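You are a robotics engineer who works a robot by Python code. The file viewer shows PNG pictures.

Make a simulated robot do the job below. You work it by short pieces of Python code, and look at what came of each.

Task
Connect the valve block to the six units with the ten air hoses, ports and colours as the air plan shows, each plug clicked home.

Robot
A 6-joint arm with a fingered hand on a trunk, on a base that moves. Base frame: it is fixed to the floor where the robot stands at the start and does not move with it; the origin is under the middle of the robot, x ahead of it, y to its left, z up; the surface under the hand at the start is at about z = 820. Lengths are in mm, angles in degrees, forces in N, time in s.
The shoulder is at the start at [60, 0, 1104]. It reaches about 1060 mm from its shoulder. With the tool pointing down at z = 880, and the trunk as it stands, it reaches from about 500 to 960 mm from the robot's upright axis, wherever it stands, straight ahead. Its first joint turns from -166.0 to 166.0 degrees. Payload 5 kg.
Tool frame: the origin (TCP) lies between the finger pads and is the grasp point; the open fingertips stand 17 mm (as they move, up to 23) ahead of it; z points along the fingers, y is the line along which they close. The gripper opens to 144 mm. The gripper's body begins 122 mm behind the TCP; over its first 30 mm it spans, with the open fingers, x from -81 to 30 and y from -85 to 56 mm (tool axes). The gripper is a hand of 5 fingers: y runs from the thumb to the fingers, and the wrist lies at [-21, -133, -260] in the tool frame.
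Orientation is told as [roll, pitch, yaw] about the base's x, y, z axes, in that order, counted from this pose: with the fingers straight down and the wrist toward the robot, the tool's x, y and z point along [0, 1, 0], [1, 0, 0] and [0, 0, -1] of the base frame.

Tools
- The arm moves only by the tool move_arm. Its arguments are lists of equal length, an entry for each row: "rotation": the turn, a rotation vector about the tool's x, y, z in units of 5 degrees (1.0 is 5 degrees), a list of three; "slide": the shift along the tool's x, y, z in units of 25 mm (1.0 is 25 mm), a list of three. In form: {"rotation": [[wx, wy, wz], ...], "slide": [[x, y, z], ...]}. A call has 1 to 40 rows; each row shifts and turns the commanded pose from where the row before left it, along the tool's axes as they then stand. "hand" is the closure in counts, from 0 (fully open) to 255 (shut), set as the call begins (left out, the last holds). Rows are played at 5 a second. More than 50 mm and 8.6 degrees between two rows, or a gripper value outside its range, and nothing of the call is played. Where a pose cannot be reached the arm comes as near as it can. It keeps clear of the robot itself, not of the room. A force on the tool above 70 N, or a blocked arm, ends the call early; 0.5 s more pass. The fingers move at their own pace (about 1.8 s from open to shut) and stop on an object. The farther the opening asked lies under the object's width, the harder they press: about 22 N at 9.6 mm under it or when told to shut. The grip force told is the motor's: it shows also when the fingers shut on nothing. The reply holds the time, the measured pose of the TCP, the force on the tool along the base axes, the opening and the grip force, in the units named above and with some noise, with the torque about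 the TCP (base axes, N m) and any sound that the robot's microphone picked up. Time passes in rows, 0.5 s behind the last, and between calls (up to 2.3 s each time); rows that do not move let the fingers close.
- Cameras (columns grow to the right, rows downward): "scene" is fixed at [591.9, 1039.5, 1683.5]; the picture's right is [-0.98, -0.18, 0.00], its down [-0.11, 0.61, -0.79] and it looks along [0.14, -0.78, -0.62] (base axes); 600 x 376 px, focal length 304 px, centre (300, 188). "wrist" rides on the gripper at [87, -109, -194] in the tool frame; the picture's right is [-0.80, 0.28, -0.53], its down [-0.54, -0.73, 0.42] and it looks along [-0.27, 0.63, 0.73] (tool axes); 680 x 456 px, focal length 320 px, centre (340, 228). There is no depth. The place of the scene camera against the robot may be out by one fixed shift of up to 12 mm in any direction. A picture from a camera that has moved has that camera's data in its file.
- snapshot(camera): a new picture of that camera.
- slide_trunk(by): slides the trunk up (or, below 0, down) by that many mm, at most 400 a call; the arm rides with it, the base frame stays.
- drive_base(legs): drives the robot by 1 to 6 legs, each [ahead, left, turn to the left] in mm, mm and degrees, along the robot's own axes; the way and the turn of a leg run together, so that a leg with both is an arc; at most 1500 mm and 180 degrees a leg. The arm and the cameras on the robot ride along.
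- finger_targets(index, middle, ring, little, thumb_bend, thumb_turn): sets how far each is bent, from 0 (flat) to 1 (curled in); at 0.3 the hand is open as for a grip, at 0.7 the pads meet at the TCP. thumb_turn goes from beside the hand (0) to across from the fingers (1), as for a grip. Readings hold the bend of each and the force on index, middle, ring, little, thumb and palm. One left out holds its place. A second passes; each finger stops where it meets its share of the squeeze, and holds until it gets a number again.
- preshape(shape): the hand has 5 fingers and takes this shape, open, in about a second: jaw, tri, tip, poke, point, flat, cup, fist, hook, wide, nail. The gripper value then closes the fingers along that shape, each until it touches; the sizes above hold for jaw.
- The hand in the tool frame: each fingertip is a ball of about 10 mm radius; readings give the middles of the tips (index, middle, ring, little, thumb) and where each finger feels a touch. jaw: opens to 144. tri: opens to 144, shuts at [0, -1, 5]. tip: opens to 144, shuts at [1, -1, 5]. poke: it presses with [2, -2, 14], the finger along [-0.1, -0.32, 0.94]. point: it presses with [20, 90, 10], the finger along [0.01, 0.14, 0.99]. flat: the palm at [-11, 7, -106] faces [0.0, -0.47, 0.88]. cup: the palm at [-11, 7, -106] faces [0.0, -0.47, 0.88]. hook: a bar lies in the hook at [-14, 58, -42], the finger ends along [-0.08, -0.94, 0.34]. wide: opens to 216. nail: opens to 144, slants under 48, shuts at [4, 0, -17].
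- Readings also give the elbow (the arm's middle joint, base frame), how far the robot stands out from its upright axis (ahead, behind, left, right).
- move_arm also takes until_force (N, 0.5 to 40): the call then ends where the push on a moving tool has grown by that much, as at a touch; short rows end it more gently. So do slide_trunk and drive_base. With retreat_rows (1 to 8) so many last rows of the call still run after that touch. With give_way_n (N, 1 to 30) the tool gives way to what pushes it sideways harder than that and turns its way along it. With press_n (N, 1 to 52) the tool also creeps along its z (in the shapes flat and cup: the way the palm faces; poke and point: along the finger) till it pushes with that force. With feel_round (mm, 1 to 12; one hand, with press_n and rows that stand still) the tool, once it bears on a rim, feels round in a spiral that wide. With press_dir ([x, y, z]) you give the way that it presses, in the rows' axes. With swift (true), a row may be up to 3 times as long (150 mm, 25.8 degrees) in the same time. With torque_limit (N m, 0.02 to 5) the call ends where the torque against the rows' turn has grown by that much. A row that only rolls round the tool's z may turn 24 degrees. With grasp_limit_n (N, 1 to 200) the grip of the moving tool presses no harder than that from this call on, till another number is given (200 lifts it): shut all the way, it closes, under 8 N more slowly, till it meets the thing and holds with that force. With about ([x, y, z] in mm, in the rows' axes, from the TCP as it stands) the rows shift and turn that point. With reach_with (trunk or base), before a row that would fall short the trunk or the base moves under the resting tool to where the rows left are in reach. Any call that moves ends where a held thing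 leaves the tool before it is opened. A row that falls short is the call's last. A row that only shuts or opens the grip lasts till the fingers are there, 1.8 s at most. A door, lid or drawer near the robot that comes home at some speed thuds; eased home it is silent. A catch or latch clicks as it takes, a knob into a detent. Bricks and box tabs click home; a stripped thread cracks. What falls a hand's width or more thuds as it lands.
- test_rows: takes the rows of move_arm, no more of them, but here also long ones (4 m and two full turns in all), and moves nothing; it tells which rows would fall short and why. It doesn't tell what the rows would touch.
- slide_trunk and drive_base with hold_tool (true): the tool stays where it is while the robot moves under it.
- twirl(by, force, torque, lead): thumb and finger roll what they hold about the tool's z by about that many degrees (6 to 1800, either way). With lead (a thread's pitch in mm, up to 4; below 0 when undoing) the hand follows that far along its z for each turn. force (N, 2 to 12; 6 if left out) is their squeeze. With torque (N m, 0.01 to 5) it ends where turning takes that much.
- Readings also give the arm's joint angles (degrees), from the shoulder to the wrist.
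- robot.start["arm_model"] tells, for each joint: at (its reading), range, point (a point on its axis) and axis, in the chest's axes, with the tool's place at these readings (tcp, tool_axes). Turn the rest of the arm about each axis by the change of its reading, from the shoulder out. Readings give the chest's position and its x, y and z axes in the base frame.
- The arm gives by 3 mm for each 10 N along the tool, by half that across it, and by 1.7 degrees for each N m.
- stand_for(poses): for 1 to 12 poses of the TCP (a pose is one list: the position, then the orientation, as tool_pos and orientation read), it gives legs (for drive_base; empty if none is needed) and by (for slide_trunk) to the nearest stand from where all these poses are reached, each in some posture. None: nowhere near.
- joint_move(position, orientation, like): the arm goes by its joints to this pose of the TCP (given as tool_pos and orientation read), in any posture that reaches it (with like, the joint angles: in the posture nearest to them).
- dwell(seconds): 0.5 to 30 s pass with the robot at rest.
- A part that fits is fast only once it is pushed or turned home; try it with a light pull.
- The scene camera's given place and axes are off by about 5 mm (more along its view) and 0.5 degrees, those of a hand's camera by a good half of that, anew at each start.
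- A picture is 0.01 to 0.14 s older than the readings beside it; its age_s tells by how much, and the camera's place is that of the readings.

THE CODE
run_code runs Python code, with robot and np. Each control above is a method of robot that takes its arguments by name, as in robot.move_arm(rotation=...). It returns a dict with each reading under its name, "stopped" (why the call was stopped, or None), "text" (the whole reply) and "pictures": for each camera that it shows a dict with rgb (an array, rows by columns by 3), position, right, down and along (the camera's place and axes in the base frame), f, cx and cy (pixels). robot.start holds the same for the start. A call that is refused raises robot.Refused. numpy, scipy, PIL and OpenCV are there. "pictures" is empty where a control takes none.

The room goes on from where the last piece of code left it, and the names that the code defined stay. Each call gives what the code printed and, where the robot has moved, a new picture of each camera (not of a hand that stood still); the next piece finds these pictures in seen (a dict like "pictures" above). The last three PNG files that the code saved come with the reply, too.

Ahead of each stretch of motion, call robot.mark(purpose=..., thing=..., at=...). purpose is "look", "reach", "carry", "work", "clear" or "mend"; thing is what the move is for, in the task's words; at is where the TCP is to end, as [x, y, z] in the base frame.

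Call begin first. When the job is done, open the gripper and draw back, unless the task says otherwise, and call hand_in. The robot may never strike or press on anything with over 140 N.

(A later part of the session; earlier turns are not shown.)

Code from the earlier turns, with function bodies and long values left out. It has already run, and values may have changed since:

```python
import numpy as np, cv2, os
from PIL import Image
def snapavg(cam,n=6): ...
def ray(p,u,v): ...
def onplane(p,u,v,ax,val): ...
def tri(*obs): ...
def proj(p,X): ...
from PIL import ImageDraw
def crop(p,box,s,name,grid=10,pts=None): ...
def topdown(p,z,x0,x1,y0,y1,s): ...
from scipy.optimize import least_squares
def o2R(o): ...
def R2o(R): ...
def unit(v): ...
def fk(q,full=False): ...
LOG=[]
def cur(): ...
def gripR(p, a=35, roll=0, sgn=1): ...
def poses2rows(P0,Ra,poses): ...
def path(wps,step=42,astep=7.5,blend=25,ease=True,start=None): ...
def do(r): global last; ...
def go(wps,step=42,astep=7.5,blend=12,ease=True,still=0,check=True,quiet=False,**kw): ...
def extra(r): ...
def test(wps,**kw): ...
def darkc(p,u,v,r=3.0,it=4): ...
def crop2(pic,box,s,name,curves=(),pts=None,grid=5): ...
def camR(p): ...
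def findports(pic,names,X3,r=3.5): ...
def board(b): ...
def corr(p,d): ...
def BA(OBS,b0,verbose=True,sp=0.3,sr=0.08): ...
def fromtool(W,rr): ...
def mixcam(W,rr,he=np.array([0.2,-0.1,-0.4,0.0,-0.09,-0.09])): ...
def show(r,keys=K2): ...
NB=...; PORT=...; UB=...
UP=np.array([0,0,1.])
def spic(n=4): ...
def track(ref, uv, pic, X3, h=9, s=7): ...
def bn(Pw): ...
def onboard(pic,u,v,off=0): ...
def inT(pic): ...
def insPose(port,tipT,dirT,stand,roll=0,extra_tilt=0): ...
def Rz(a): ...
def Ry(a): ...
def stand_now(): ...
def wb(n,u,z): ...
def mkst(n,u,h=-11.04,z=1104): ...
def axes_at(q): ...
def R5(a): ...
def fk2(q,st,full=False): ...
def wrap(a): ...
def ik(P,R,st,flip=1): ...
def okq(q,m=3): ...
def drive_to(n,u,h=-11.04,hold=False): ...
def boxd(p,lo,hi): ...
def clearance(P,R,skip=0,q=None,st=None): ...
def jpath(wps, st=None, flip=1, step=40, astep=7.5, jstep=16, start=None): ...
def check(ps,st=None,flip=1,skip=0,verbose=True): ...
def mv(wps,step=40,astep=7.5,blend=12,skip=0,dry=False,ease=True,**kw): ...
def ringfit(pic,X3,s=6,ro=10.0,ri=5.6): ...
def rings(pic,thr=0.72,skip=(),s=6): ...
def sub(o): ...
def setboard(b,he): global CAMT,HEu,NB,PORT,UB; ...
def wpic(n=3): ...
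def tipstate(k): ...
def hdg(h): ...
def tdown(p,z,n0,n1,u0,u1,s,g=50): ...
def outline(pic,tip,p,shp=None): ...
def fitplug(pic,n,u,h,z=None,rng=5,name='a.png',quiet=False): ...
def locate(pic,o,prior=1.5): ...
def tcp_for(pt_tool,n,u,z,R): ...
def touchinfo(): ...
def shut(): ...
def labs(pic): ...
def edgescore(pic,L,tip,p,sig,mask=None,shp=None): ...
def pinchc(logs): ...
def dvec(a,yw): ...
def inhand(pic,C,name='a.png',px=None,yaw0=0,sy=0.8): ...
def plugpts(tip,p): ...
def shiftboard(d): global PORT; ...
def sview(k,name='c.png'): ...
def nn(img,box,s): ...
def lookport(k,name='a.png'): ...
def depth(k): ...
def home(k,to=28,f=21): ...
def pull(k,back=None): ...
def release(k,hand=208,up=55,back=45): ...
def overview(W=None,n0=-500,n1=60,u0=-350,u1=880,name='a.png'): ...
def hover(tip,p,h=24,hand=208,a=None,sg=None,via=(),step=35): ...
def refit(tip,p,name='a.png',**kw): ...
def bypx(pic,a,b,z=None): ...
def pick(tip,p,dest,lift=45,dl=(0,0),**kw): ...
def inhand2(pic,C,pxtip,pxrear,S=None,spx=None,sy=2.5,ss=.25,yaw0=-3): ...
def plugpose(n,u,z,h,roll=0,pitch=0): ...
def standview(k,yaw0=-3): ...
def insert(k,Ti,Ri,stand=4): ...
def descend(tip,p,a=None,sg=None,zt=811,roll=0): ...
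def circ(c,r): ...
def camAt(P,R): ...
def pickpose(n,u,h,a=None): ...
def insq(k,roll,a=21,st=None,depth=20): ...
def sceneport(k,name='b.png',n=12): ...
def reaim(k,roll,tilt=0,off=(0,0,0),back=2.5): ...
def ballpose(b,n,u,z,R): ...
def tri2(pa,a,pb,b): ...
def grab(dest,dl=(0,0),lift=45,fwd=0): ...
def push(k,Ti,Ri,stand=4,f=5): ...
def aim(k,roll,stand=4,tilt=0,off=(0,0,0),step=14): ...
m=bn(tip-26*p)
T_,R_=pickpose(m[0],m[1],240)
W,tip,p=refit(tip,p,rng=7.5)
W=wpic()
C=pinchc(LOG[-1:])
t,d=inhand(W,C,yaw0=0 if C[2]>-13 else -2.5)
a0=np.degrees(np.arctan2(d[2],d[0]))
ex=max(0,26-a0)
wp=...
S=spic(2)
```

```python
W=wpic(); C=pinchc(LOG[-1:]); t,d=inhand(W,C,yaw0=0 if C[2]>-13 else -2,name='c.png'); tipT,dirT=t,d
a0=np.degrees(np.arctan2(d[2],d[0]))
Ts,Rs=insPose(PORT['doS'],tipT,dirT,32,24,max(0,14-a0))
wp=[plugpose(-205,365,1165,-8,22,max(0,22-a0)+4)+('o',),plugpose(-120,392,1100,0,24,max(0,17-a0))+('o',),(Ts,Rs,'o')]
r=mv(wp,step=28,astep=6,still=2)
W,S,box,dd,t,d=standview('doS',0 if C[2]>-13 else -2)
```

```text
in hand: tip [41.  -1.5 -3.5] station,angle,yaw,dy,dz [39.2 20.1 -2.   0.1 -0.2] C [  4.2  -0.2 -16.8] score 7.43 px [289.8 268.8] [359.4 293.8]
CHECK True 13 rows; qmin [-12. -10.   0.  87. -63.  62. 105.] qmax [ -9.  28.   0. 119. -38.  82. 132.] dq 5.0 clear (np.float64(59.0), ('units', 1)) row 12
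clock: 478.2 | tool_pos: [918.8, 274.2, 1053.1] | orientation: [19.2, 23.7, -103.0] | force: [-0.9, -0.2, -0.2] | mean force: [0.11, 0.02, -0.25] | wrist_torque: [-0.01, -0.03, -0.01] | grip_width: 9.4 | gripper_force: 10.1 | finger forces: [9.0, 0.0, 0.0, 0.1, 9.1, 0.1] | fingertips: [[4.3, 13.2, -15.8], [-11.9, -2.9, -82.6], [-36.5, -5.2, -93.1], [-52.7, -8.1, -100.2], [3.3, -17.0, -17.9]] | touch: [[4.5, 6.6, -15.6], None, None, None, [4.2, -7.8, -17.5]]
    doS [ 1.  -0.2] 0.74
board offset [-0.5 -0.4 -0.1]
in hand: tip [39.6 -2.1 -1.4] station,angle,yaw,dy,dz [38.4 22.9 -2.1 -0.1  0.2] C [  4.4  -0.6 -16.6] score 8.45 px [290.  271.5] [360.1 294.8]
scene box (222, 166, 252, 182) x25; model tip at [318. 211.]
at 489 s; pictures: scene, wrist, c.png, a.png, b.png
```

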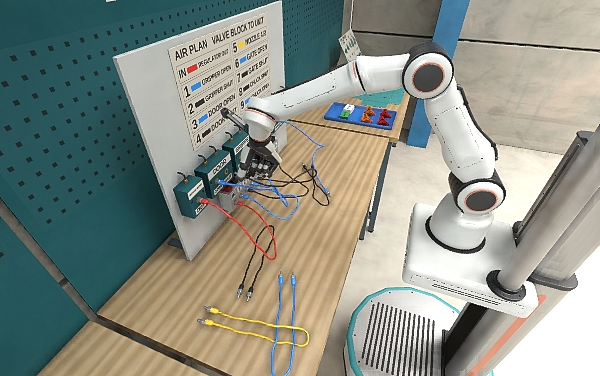

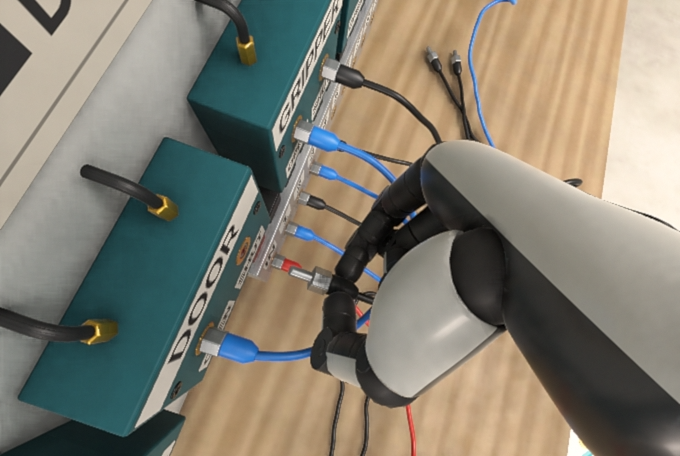

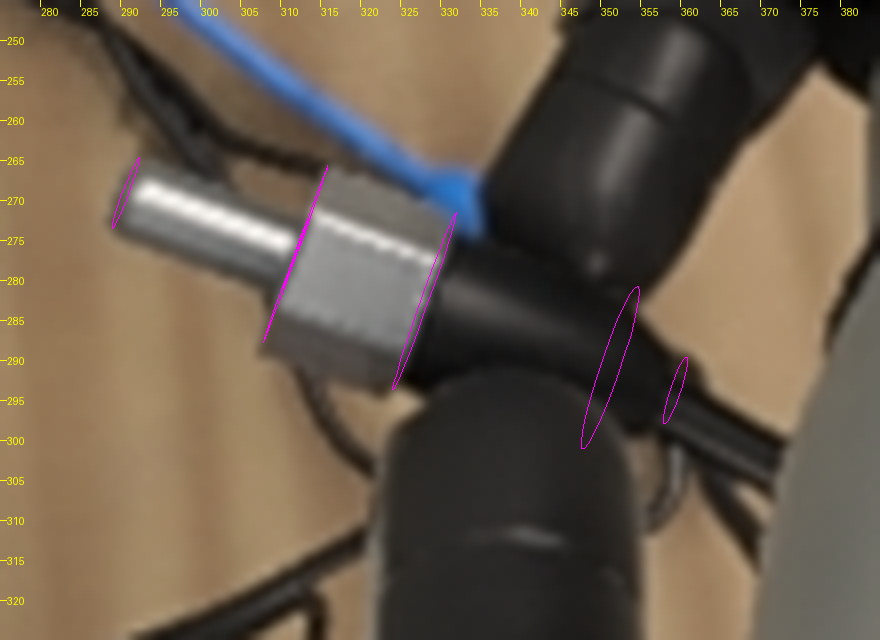

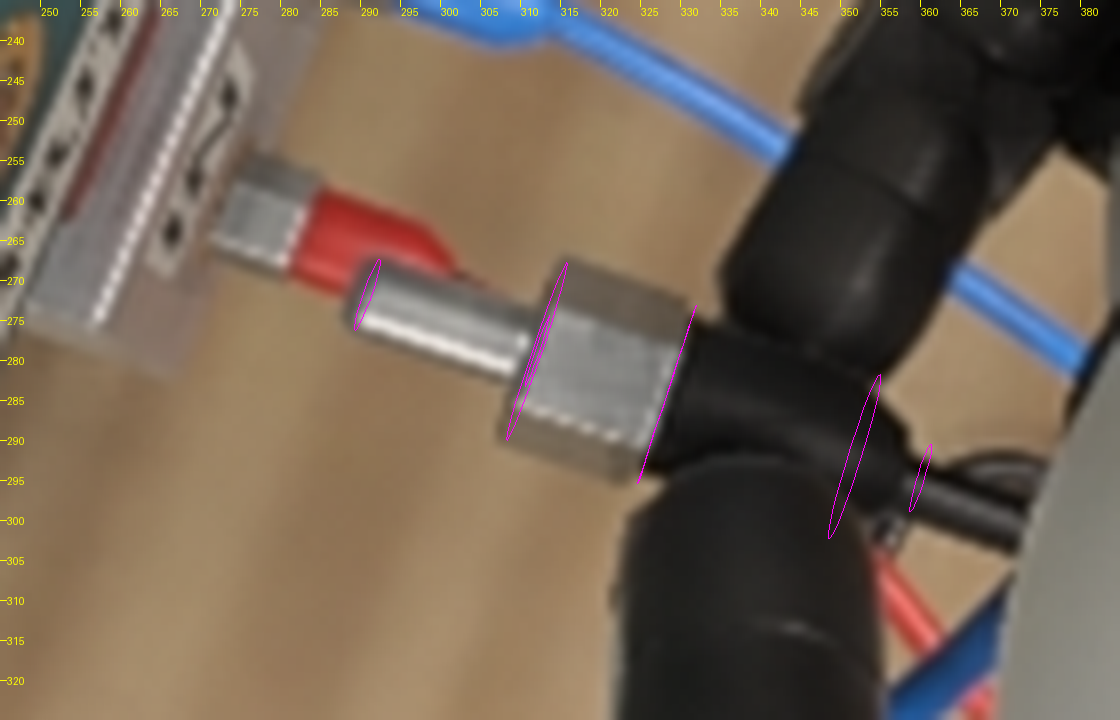

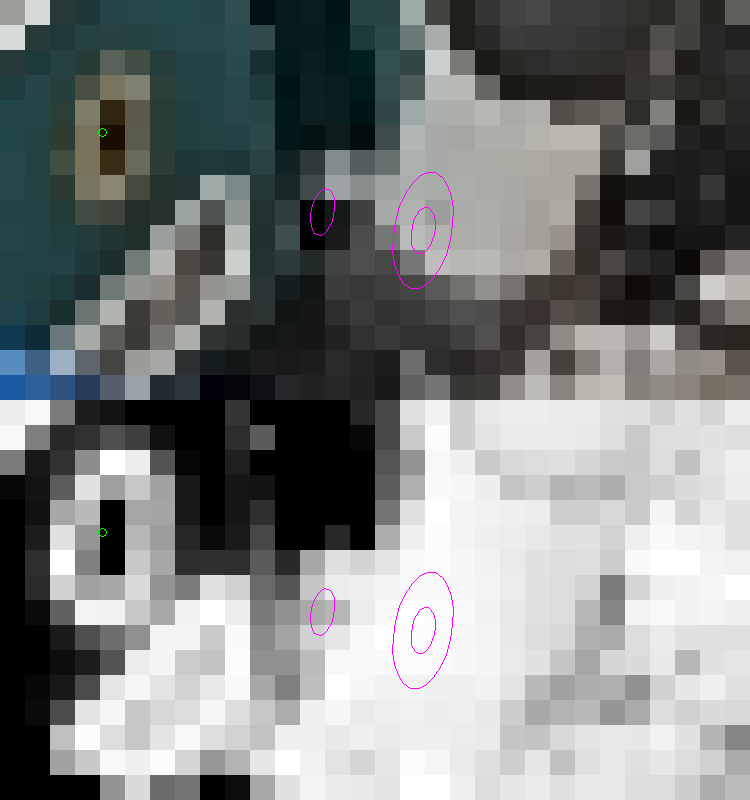

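```python
S0=robot.start['pictures']['scene']
def scenediff(S,box,t,d,name='b.png'):
    P,R=cur(); out=Image.new('RGB',(750,1200)); a=np.asarray(S['rgb'],float); b=np.asarray(S0['rgb'],float)
    df=np.clip(np.abs(a-b).sum(-1)*1.2,0,255).astype(np.uint8)
    for i,im in enumerate([nn(S['rgb'],box,25),nn(S0['rgb'],box,25),nn(np.repeat(df[...,None],3,-1),box,25)]):
        dr=ImageDraw.Draw(im)
        for cv_ in plugpts(P+R@t,R@d)[:3]: dr.line([tuple(q) for q in (proj(S,cv_)-box[:2])*25],fill=(255,0,255))
        for kk in PORT:
            q=(proj(S,PORT[kk])-box[:2])*25; dr.ellipse([q[0]-4,q[1]-4,q[0]+4,q[1]+4],outline=(0,255,0))
        out.paste(im,(0,400*i))
    out.save(name)
scenediff(S,box,t,d)
crop(W,(280,255,345,305),16,'a.png',grid=5)
```

```text
at 489 s; pictures: b.png, a.png
```

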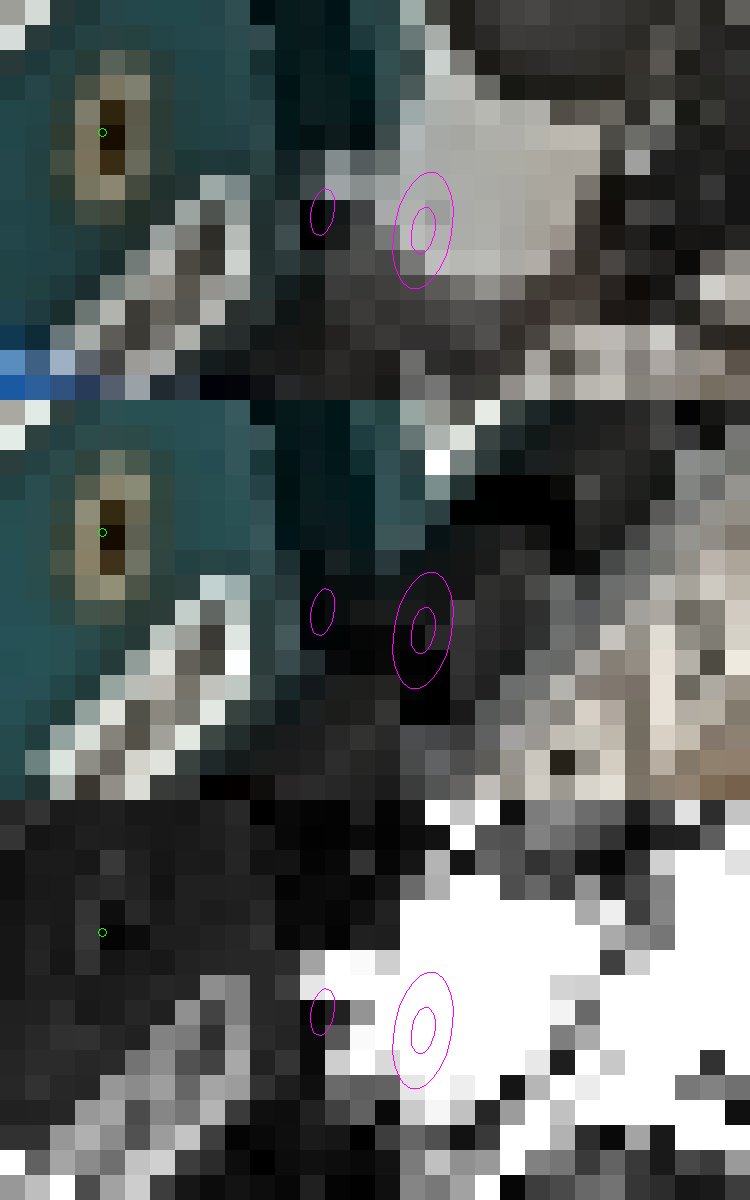

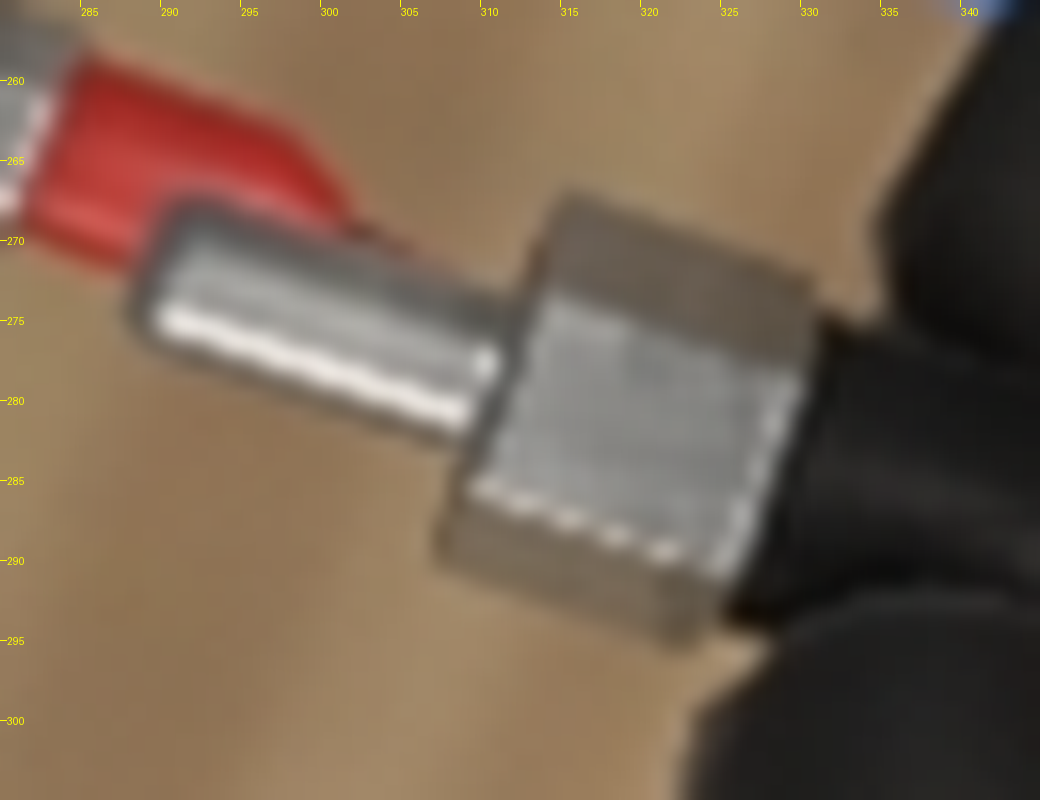

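```python
C=pinchc(LOG[-1:]); C[1]=-1.1
t,d=inhand2(W,C,np.array([289.6,271.6]),np.array([358.5,295.5]),S,[(235.4,173.25)],yaw0=-4,ss=.3)
tipT,dirT=t,d
a0=np.degrees(np.arctan2(d[2],d[0]))
Ti,Ri=aim('doS',24,4,max(0,14-a0),off=(-0.4,-0.3,-0.2))
r=push('doS',Ti,Ri,4,5)
W=lookport('doS')
```

```text
in hand: tip [41.1 -5.2 -6.9] station,angle,yaw,dy,dz [38.3 14.6 -5.9 -0.2  0.1] res [-0.  -0.1  0.5  0.  -0.8 -0.3  0.1 -0.3]
clear at depth (np.float64(2.2), ('units', 3))
   tip [-4.1  1.2 -1.8] F [0.  0.5 0.3]
clock: 492.7 | tool_pos: [951.7, 267.5, 1054.2] | orientation: [12.0, 24.0, -107.5] | force: [-0.6, 0.3, -0.1] | wrist_torque: [-0.02, 0.01, 0.05] | grip_width: 8.2 | gripper_force: 14.0 | finger forces: [10.3, 0.0, 0.1, 0.0, 10.3, 0.0] | fingertips: [[4.2, 10.8, -17.6], [-12.0, -3.1, -83.2], [-36.5, -5.2, -93.1], [-52.7, -8.1, -100.2], [3.6, -14.5, -16.9]] | touch: [[3.8, 4.6, -16.7], None, None, None, [3.3, -10.1, -17.5]]
   >> stopped in row 4: the force on the tool changed by as much as was asked; the commanded pose now lies on the row's line, as far along as the tool got
   tip [ 1.2  0.2 -0.4] F [-0.6  0.2 -0.1]
at 495 s; pictures: scene, wrist, a.png
```

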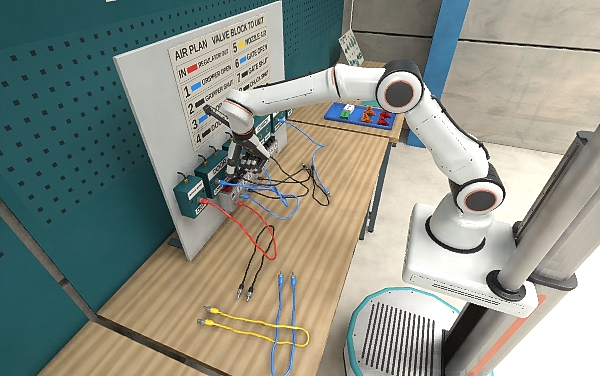

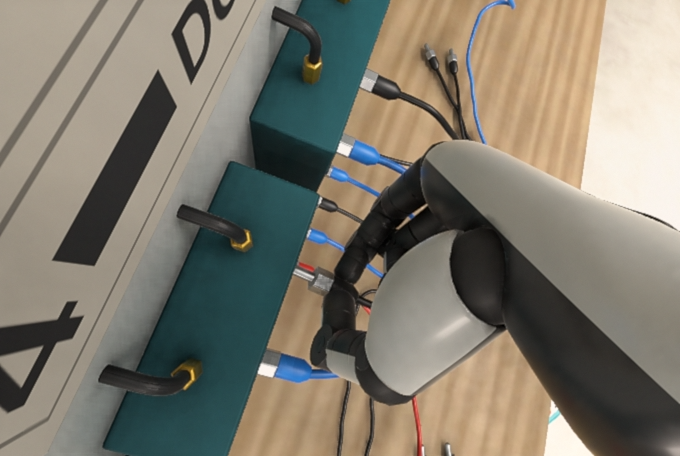

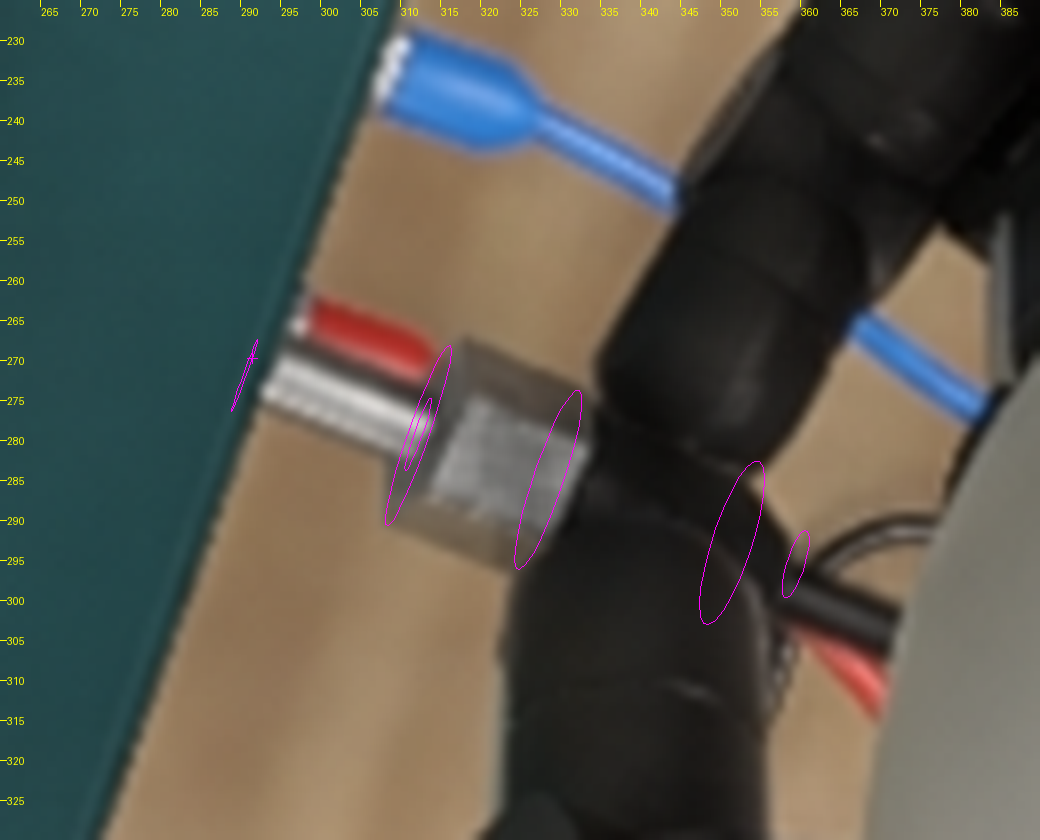

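```python
S=sceneport('doS','c.png')
P,R=cur(); robot.mark(purpose='mend',thing='black hose plug that pivoted at DOOR SHUT',at=(P-24*NB).round().tolist())
r=go([(P-24*NB,R)],step=12,blend=0,still=1)
W,S,box,dd,t,d=standview('doS',-2)
scenediff(S,box,t,d)
```

```text
clock: 505.7 | tool_pos: [928.5, 271.8, 1055.0] | orientation: [12.0, 24.0, -107.5] | force: [0.6, 0.1, 0.3] | wrist_torque: [-0.04, 0.02, -0.02] | grip_width: 8.2 | gripper_force: 9.5 | finger forces: [9.5, 0.1, 0.1, 0.0, 9.0, 0.1] | fingertips: [[4.6, 14.1, -15.9], [-11.7, -1.3, -84.4], [-36.5, -5.2, -93.1], [-52.7, -8.1, -100.2], [3.9, -16.6, -18.2]] | touch: [[3.7, 6.6, -15.7], None, None, None, [4.4, -8.3, -17.6]]
    v6 [-5.2  3. ] 0.66    doS [-0.5  0.2] 0.74
board offset [ 0.8 -0.2 -7. ]
in hand: tip [40.8 -2.  -9.6] station,angle,yaw,dy,dz [37.4 11.4 -2.   0.2 -0.4] C [  4.1  -0.9 -16.6] score 7.45 px [293.6 266.6] [360.8 296.6]
scene box (220, 163, 250, 179) x25; model tip at [317. 220.]
at 516 s; pictures: scene, wrist, c.png, a.png, b.png
```

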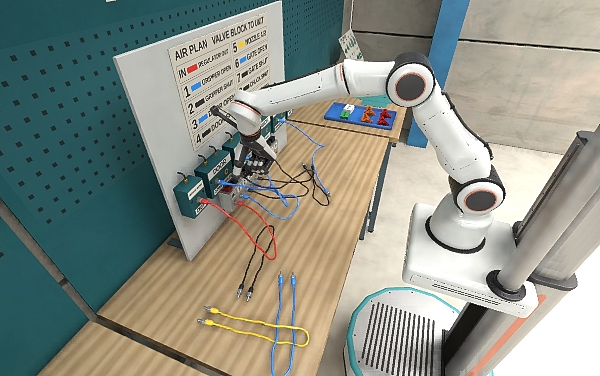

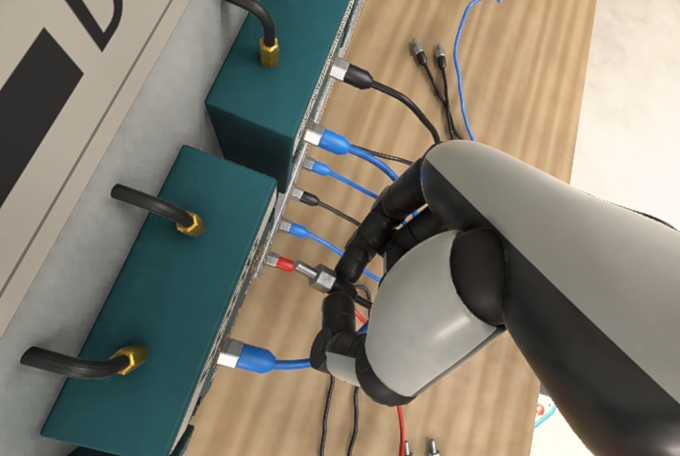

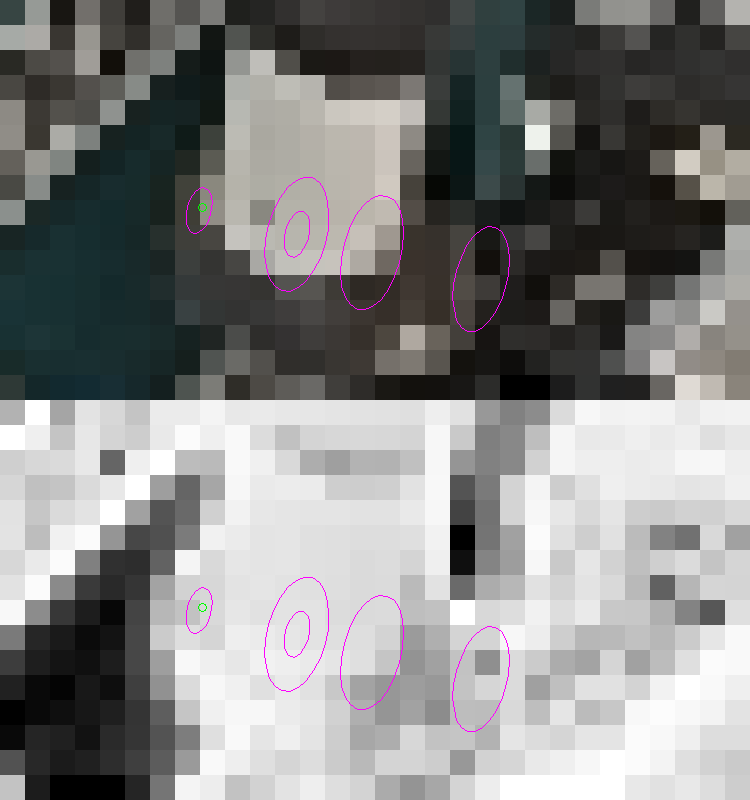

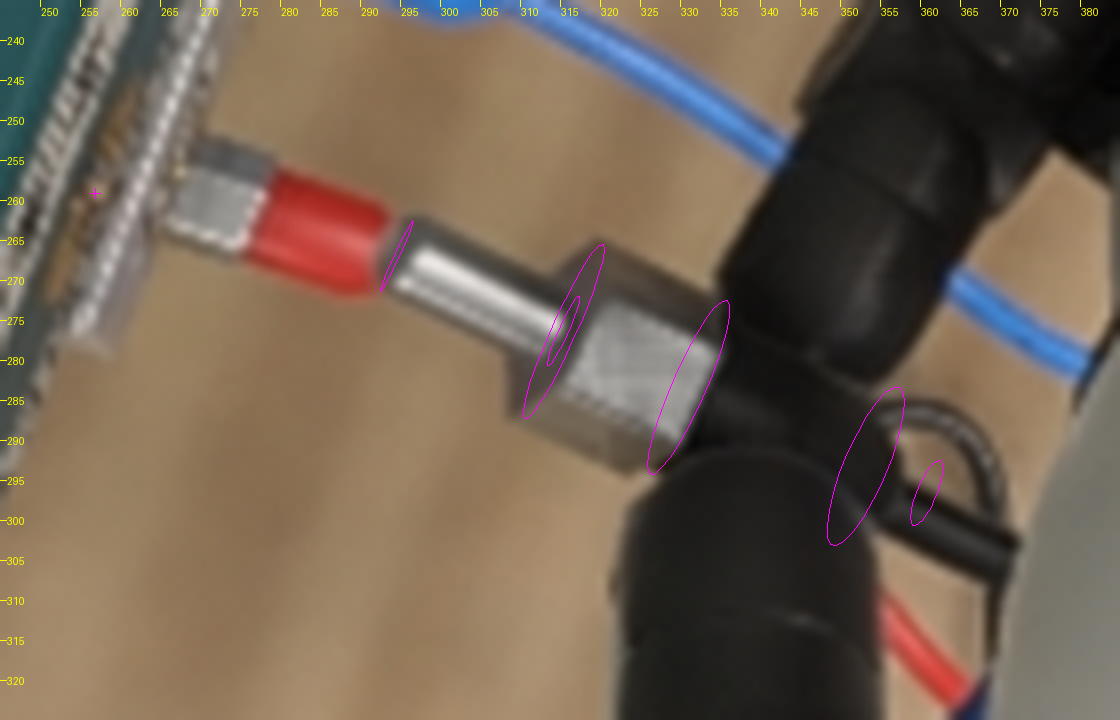

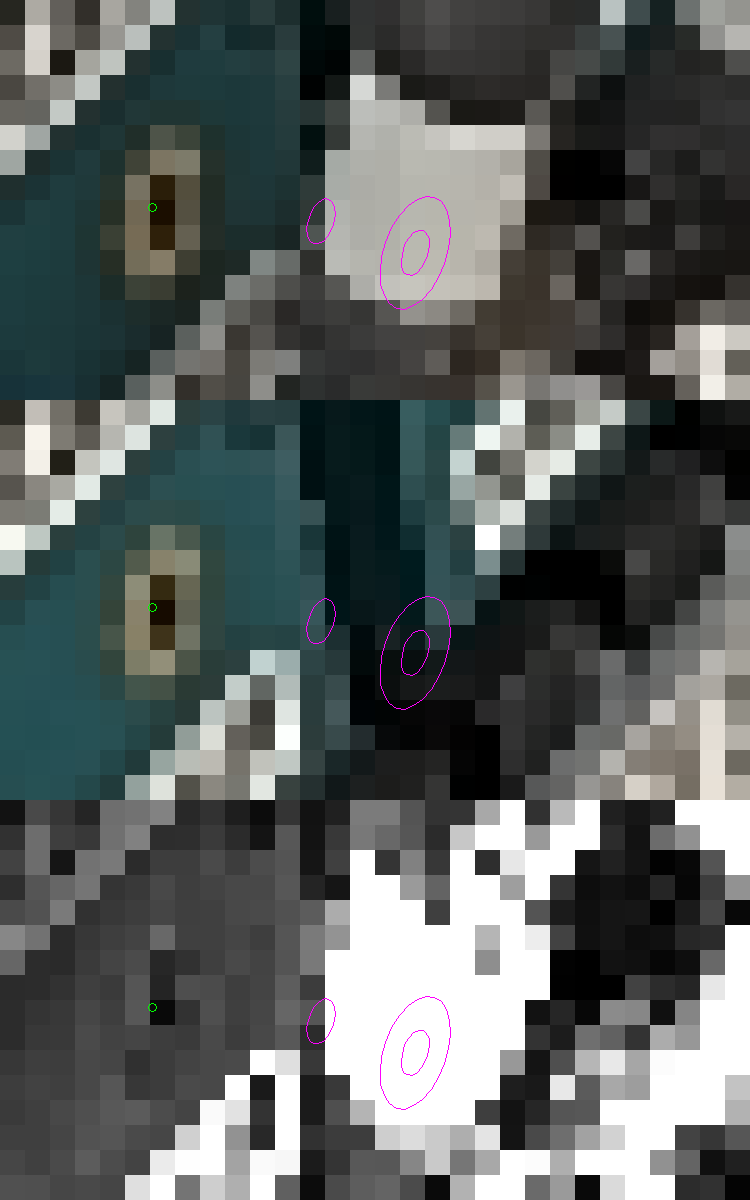

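```python
W=wpic(6); crop(W,(285,252,345,302),20,'a.png',grid=5)
```

```text
at 518 s; pictures: a.png
```

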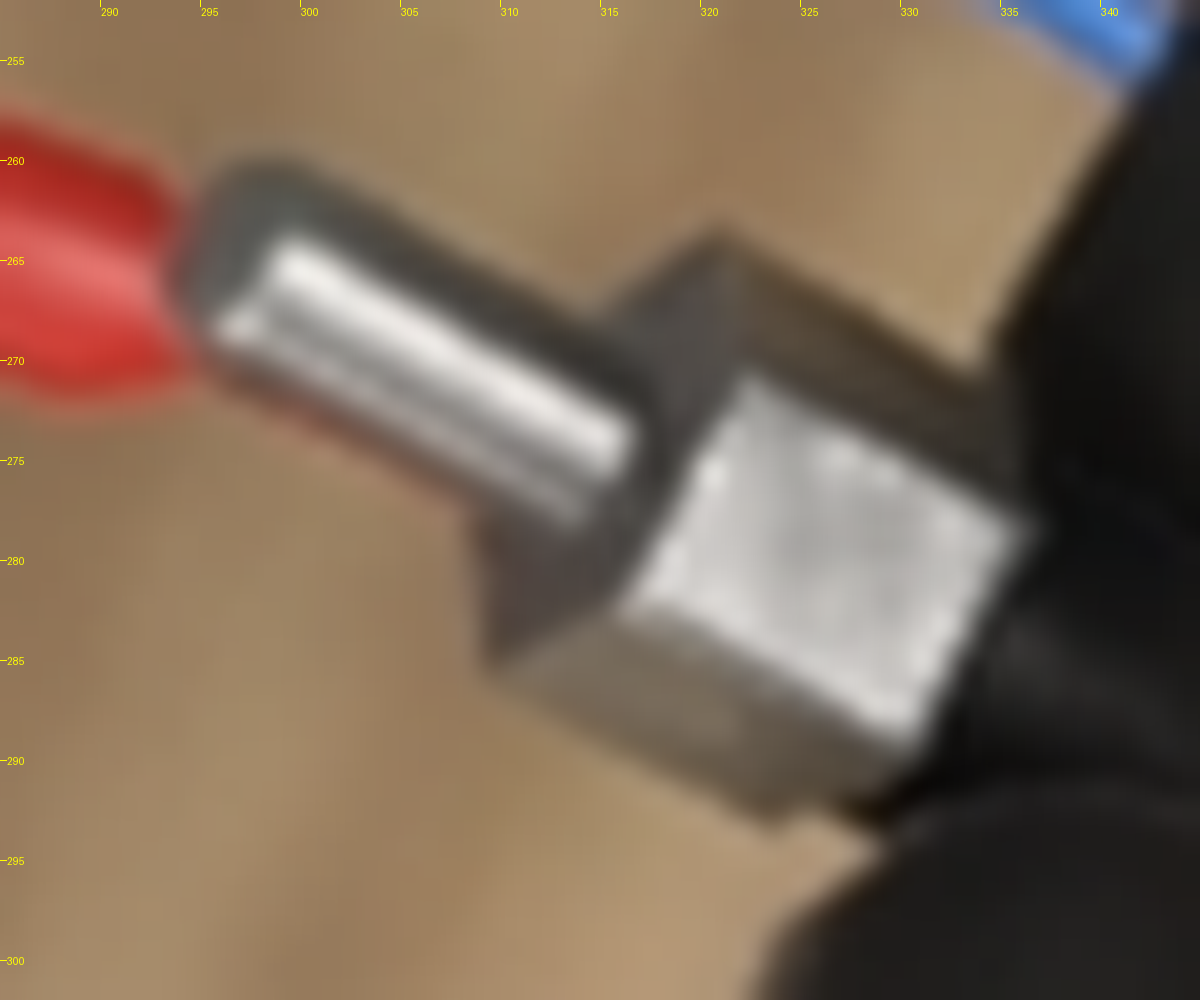

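```python
def hexfit(pic,C,obs,tip_px,x0=(37,0,-5),sc=(.6,.8)):
    # obs: list of (vertex index, station, px); vertex 0 on the index side, counting toward the camera
    q=inT(pic)
    def pose(x):
        d=dvec(x[1],x[2]); return C+np.array([0,x[3],0])+x[4]*np.array([-d[2],0,d[0]])+x[0]*d,d
    def vert(x,i,s):
        t,d=pose(x); los=unit(t-22*d-np.array(q['position'])); b=-unit(los-d*(los@d)); a=np.cross(d,b); a*=np.sign(a[1]); th=np.radians(x[5]+60*i)
        return t-s*d+x[6]*(np.cos(th)*a+np.sin(th)*b)
    def f(x):
        t,d=pose(x); return np.r_[np.concatenate([(proj(q,vert(x,i,s))-np.array(px))/.35 for i,s,px in obs]),(proj(q,t-.4*d)-np.array(tip_px))/.4,x[3]/sc[0],x[4]/sc[1]]
    s=least_squares(f,[*x0,0,0,0,8.5]); t,d=pose(s.x); print('hex fit: tip',t.round(1),'station,angle,yaw,dy,dz,turn,r',s.x.round(1),'res',s.fun.round(1)); return t,d
C=np.array([4.1,-1.0,-16.7])
t,d=hexfit(W,C,[(0,16.2,(321,263.3)),(1,16.2,(322.4,270.6)),(2,16.2,(316,282.5)),(3,16.2,(309.3,285.6)),(1,28,(336.3,278)),(2,28,(330.5,289.8)),(3,28,(323.7,293.5))],(296.3,264.6))
W2=wpic(3); crop(W2,(285,252,345,302),20,'a.png',grid=5)
P,R=cur(); print(bn(P+R@t)-bn(PORT['doS']),(R@d)@np.array([NB,UB,UP]).T)
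```

```text
hex fit: tip [ 43.3  -5.4 -19.3] station,angle,yaw,dy,dz,turn,r [39.6 -4.7 -6.8  0.4  0.6 -1.2  8.3] res [ 0.1  0.2 -0.3  0.2  0.8 -0.6 -0.   0.9  0.9  1.3  1.   0.3 -0.2 -0.8 -2.5 -1.5  0.6  0.8]
[-23.43  -4.86  11.96] [ 0.94 -0.12  0.31]
at 518 s; pictures: a.png
```

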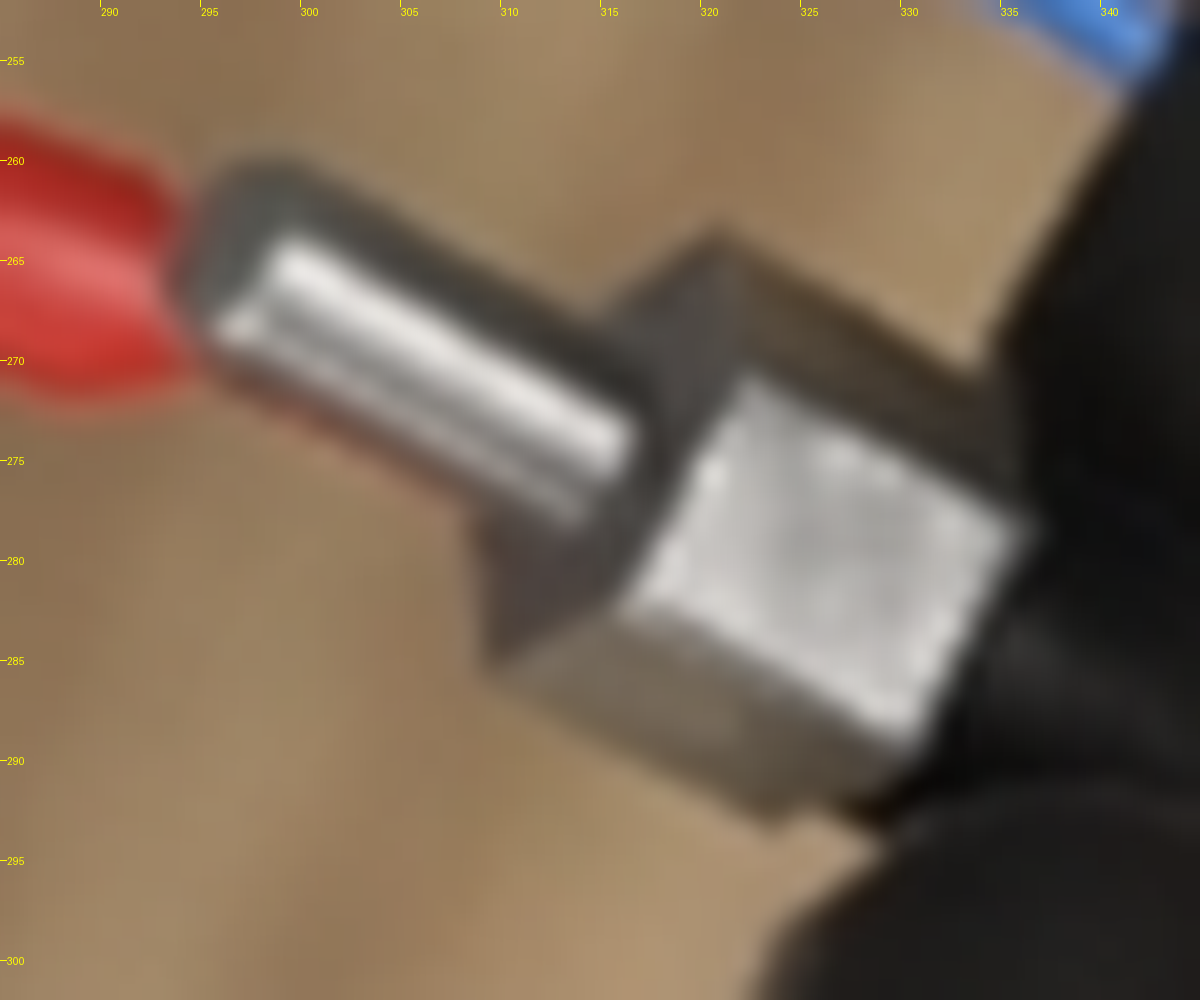

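```python
tipT,dirT=t,d
PCN=np.array([4.1,-1.0,-16.7])
def Rtilt(a,roll,yaw): return insPose(PORT['doS'],tipT,dvec(a,yaw),0,roll,0)[1]
R1=Rtilt(12,22,-4); R2=Rtilt(23,22,-5)
u0=402
def tipat(n,u,z,R): return wb(n,u,z)-R@tipT,R
def pinat(n,u,z,R): return wb(n,u,z)-R@PCN,R
w=[tipat(-22,u0-6,1045,R1),tipat(-12,u0-6,1012,R1),tipat(9,u0-6,1012,R1)]
print([bn(P_+R_@PCN).round(1) for P_,R_ in w],[clearance(P_,R_) for P_,R_ in w])
w2=[pinat(-30,u0,1020.3,R2)]; print(clearance(*w2[0]))
robot.mark(purpose='mend',thing='black hose plug, levelled against the door unit',at=w2[0][0].round().tolist())
r=go(w,step=14,blend=4,until_force=4,quiet=True); print(r['force'],bn(cur()[0]+cur()[1]@tipT))
if 'stopped in' not in r['text']:
    r=go(w2,step=6,astep=4,blend=0,ease=False,until_force=7); print(bn(cur()[0]+cur()[1]@PCN))
W=wpic(1); crop(W,(270,240,380,320),10,'a.png',grid=5)
```

```text
[array([ -60. ,  398.4, 1034.4]), array([ -50. ,  398.4, 1001.4]), array([ -29. ,  398.4, 1001.4])] [(np.float64(42.0), ('board', 17)), (np.float64(32.0), ('board', 17)), (np.float64(11.0), ('board', 17))]
(np.float64(16.1), ('units', 3))
   >> stopped in row 5: the force on the tool changed by as much as was asked; the commanded pose now lies on the row's line, as far along as the tool got
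[-1.3, -0.9, 1.7] [ -22.49  394.85 1044.81]
at 521 s; pictures: scene, wrist, a.png
```

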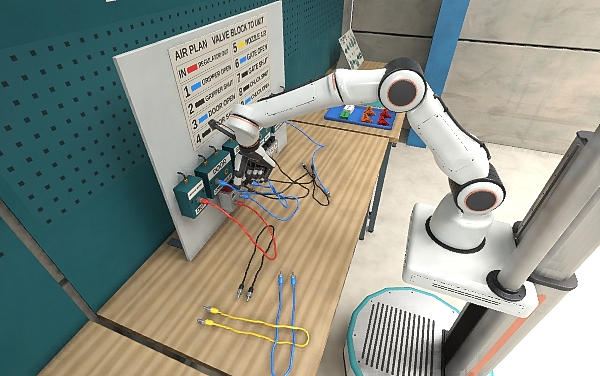

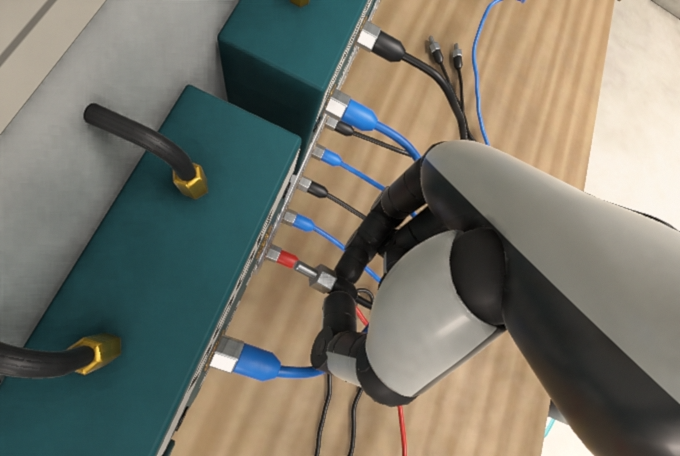

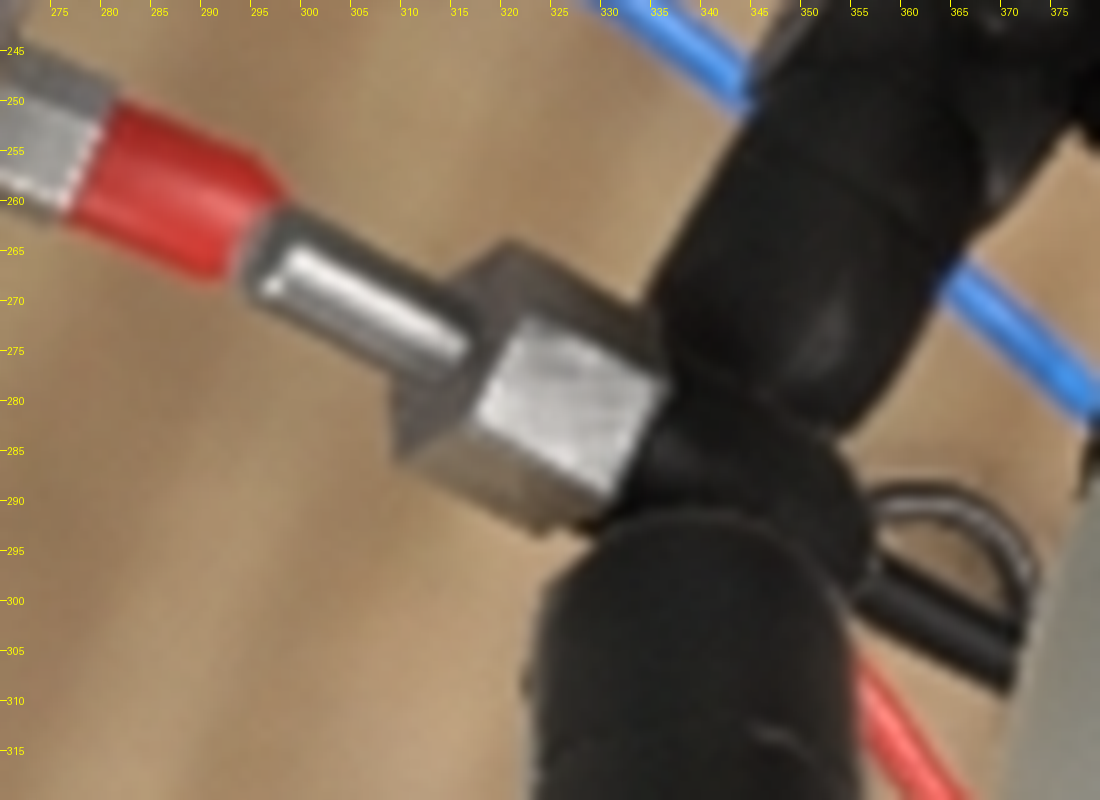

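```python
P,R=cur(); print(bn(P),bn(P+R@tipT),bn(P+R@PCN))
for c in seen: Image.fromarray(seen[c]['rgb']).resize((seen[c]['rgb'].shape[1]*2,seen[c]['rgb'].shape[0]*2),Image.LANCZOS).save(c+'.png')
```

```text
[ -61.17  402.84 1018.  ] [ -22.49  394.85 1044.81] [ -60.54  397.17 1034.25]
at 521 s; pictures: scene.png, wrist.png
```

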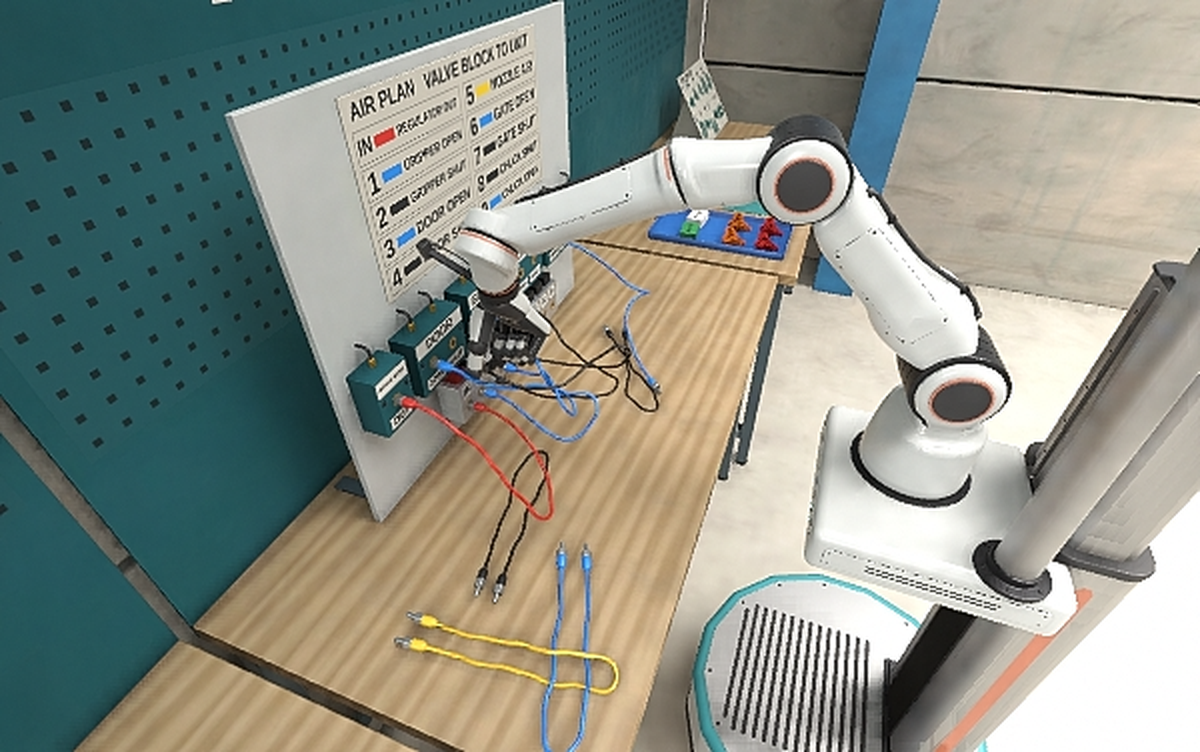

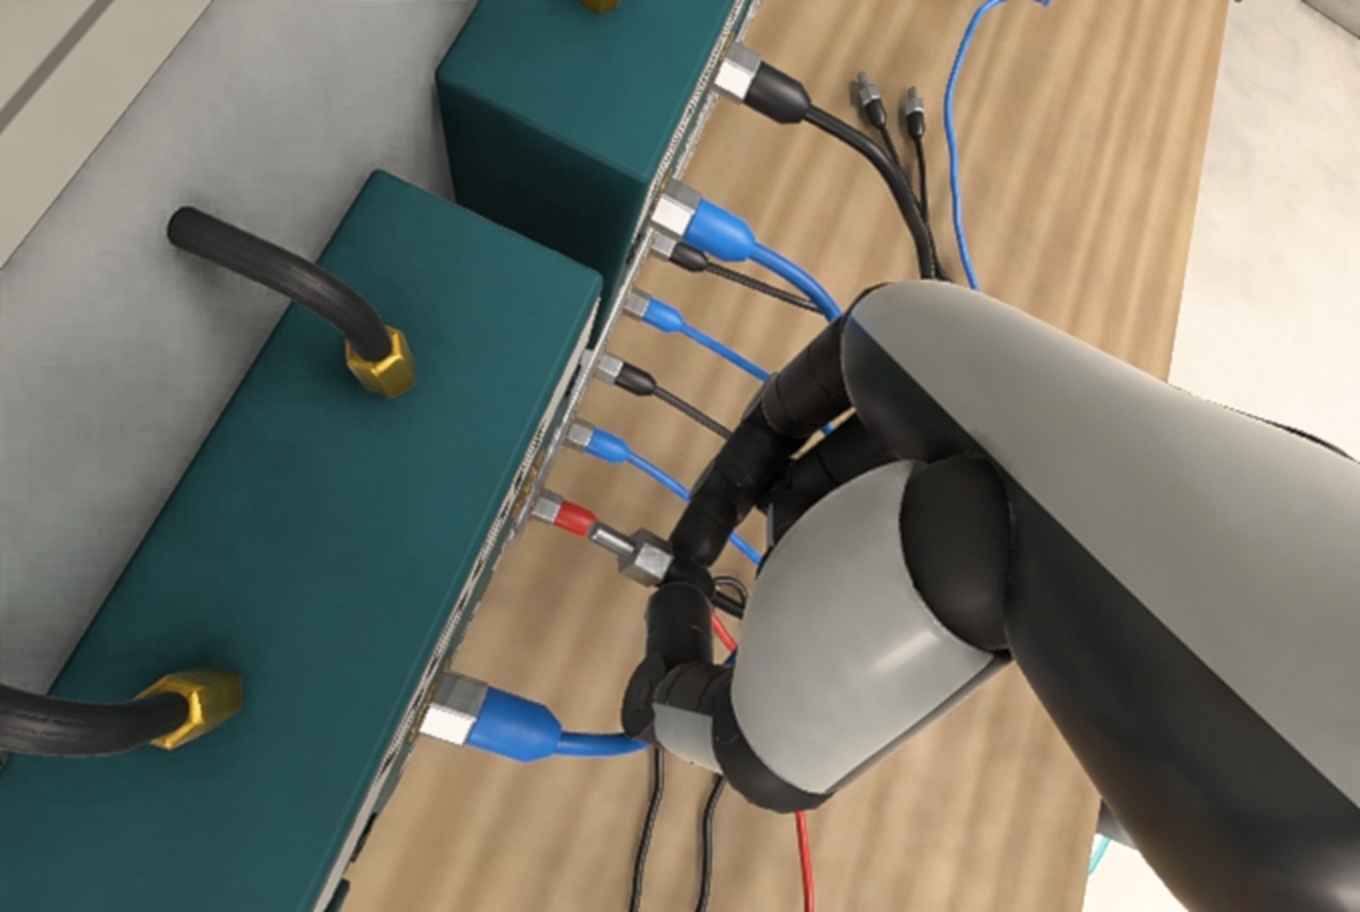

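```python
print(tipT,dirT,PCN)
a0=np.degrees(np.arctan2(dirT[2],dirT[0])); print(a0)
for tilt in [4,6,8,10,12,14]:
    o=[]
    for dep in [0,4,10,21]:
        T,R_=insPose(PORT['doS'],tipT,dirT,-dep,24,tilt-a0); o.append(clearance(T,R_,2))
    print(tilt,o)
W=wpic(1); crop2(inT(W),(255,235,385,325),8,'a.png',plugpts(tipT,dirT),grid=5)
```

```text
[ 43.33  -5.35 -19.29] [ 0.99 -0.12 -0.08] [  4.1  -1.  -16.7]
-4.651079759624872
4 [(np.float64(-11.0), ('board', 17)), (np.float64(-15.0), ('board', 17)), (np.float64(-18.0), ('board', 17)), (np.float64(-18.0), ('board', 17))]
6 [(np.float64(-4.4), ('board', 17)), (np.float64(-8.4), ('board', 17)), (np.float64(-14.4), ('board', 17)), (np.float64(-18.0), ('board', 17))]
8 [(np.float64(2.2), ('board', 17)), (np.float64(-1.8), ('board', 17)), (np.float64(-7.8), ('board', 17)), (np.float64(-18.0), ('board', 17))]
10 [(np.float64(8.9), ('board', 17)), (np.float64(4.9), ('board', 17)), (np.float64(-1.1), ('board', 17)), (np.float64(-12.1), ('board', 17))]
12 [(np.float64(15.7), ('board', 17)), (np.float64(11.7), ('board', 17)), (np.float64(5.7), ('board', 17)), (np.float64(-5.3), ('board', 17))]
14 [(np.float64(21.4), ('units', 3)), (np.float64(17.4), ('units', 3)), (np.float64(11.4), ('units', 3)), (np.float64(0.4), ('units', 3))]
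at 523 s; pictures: a.png
```

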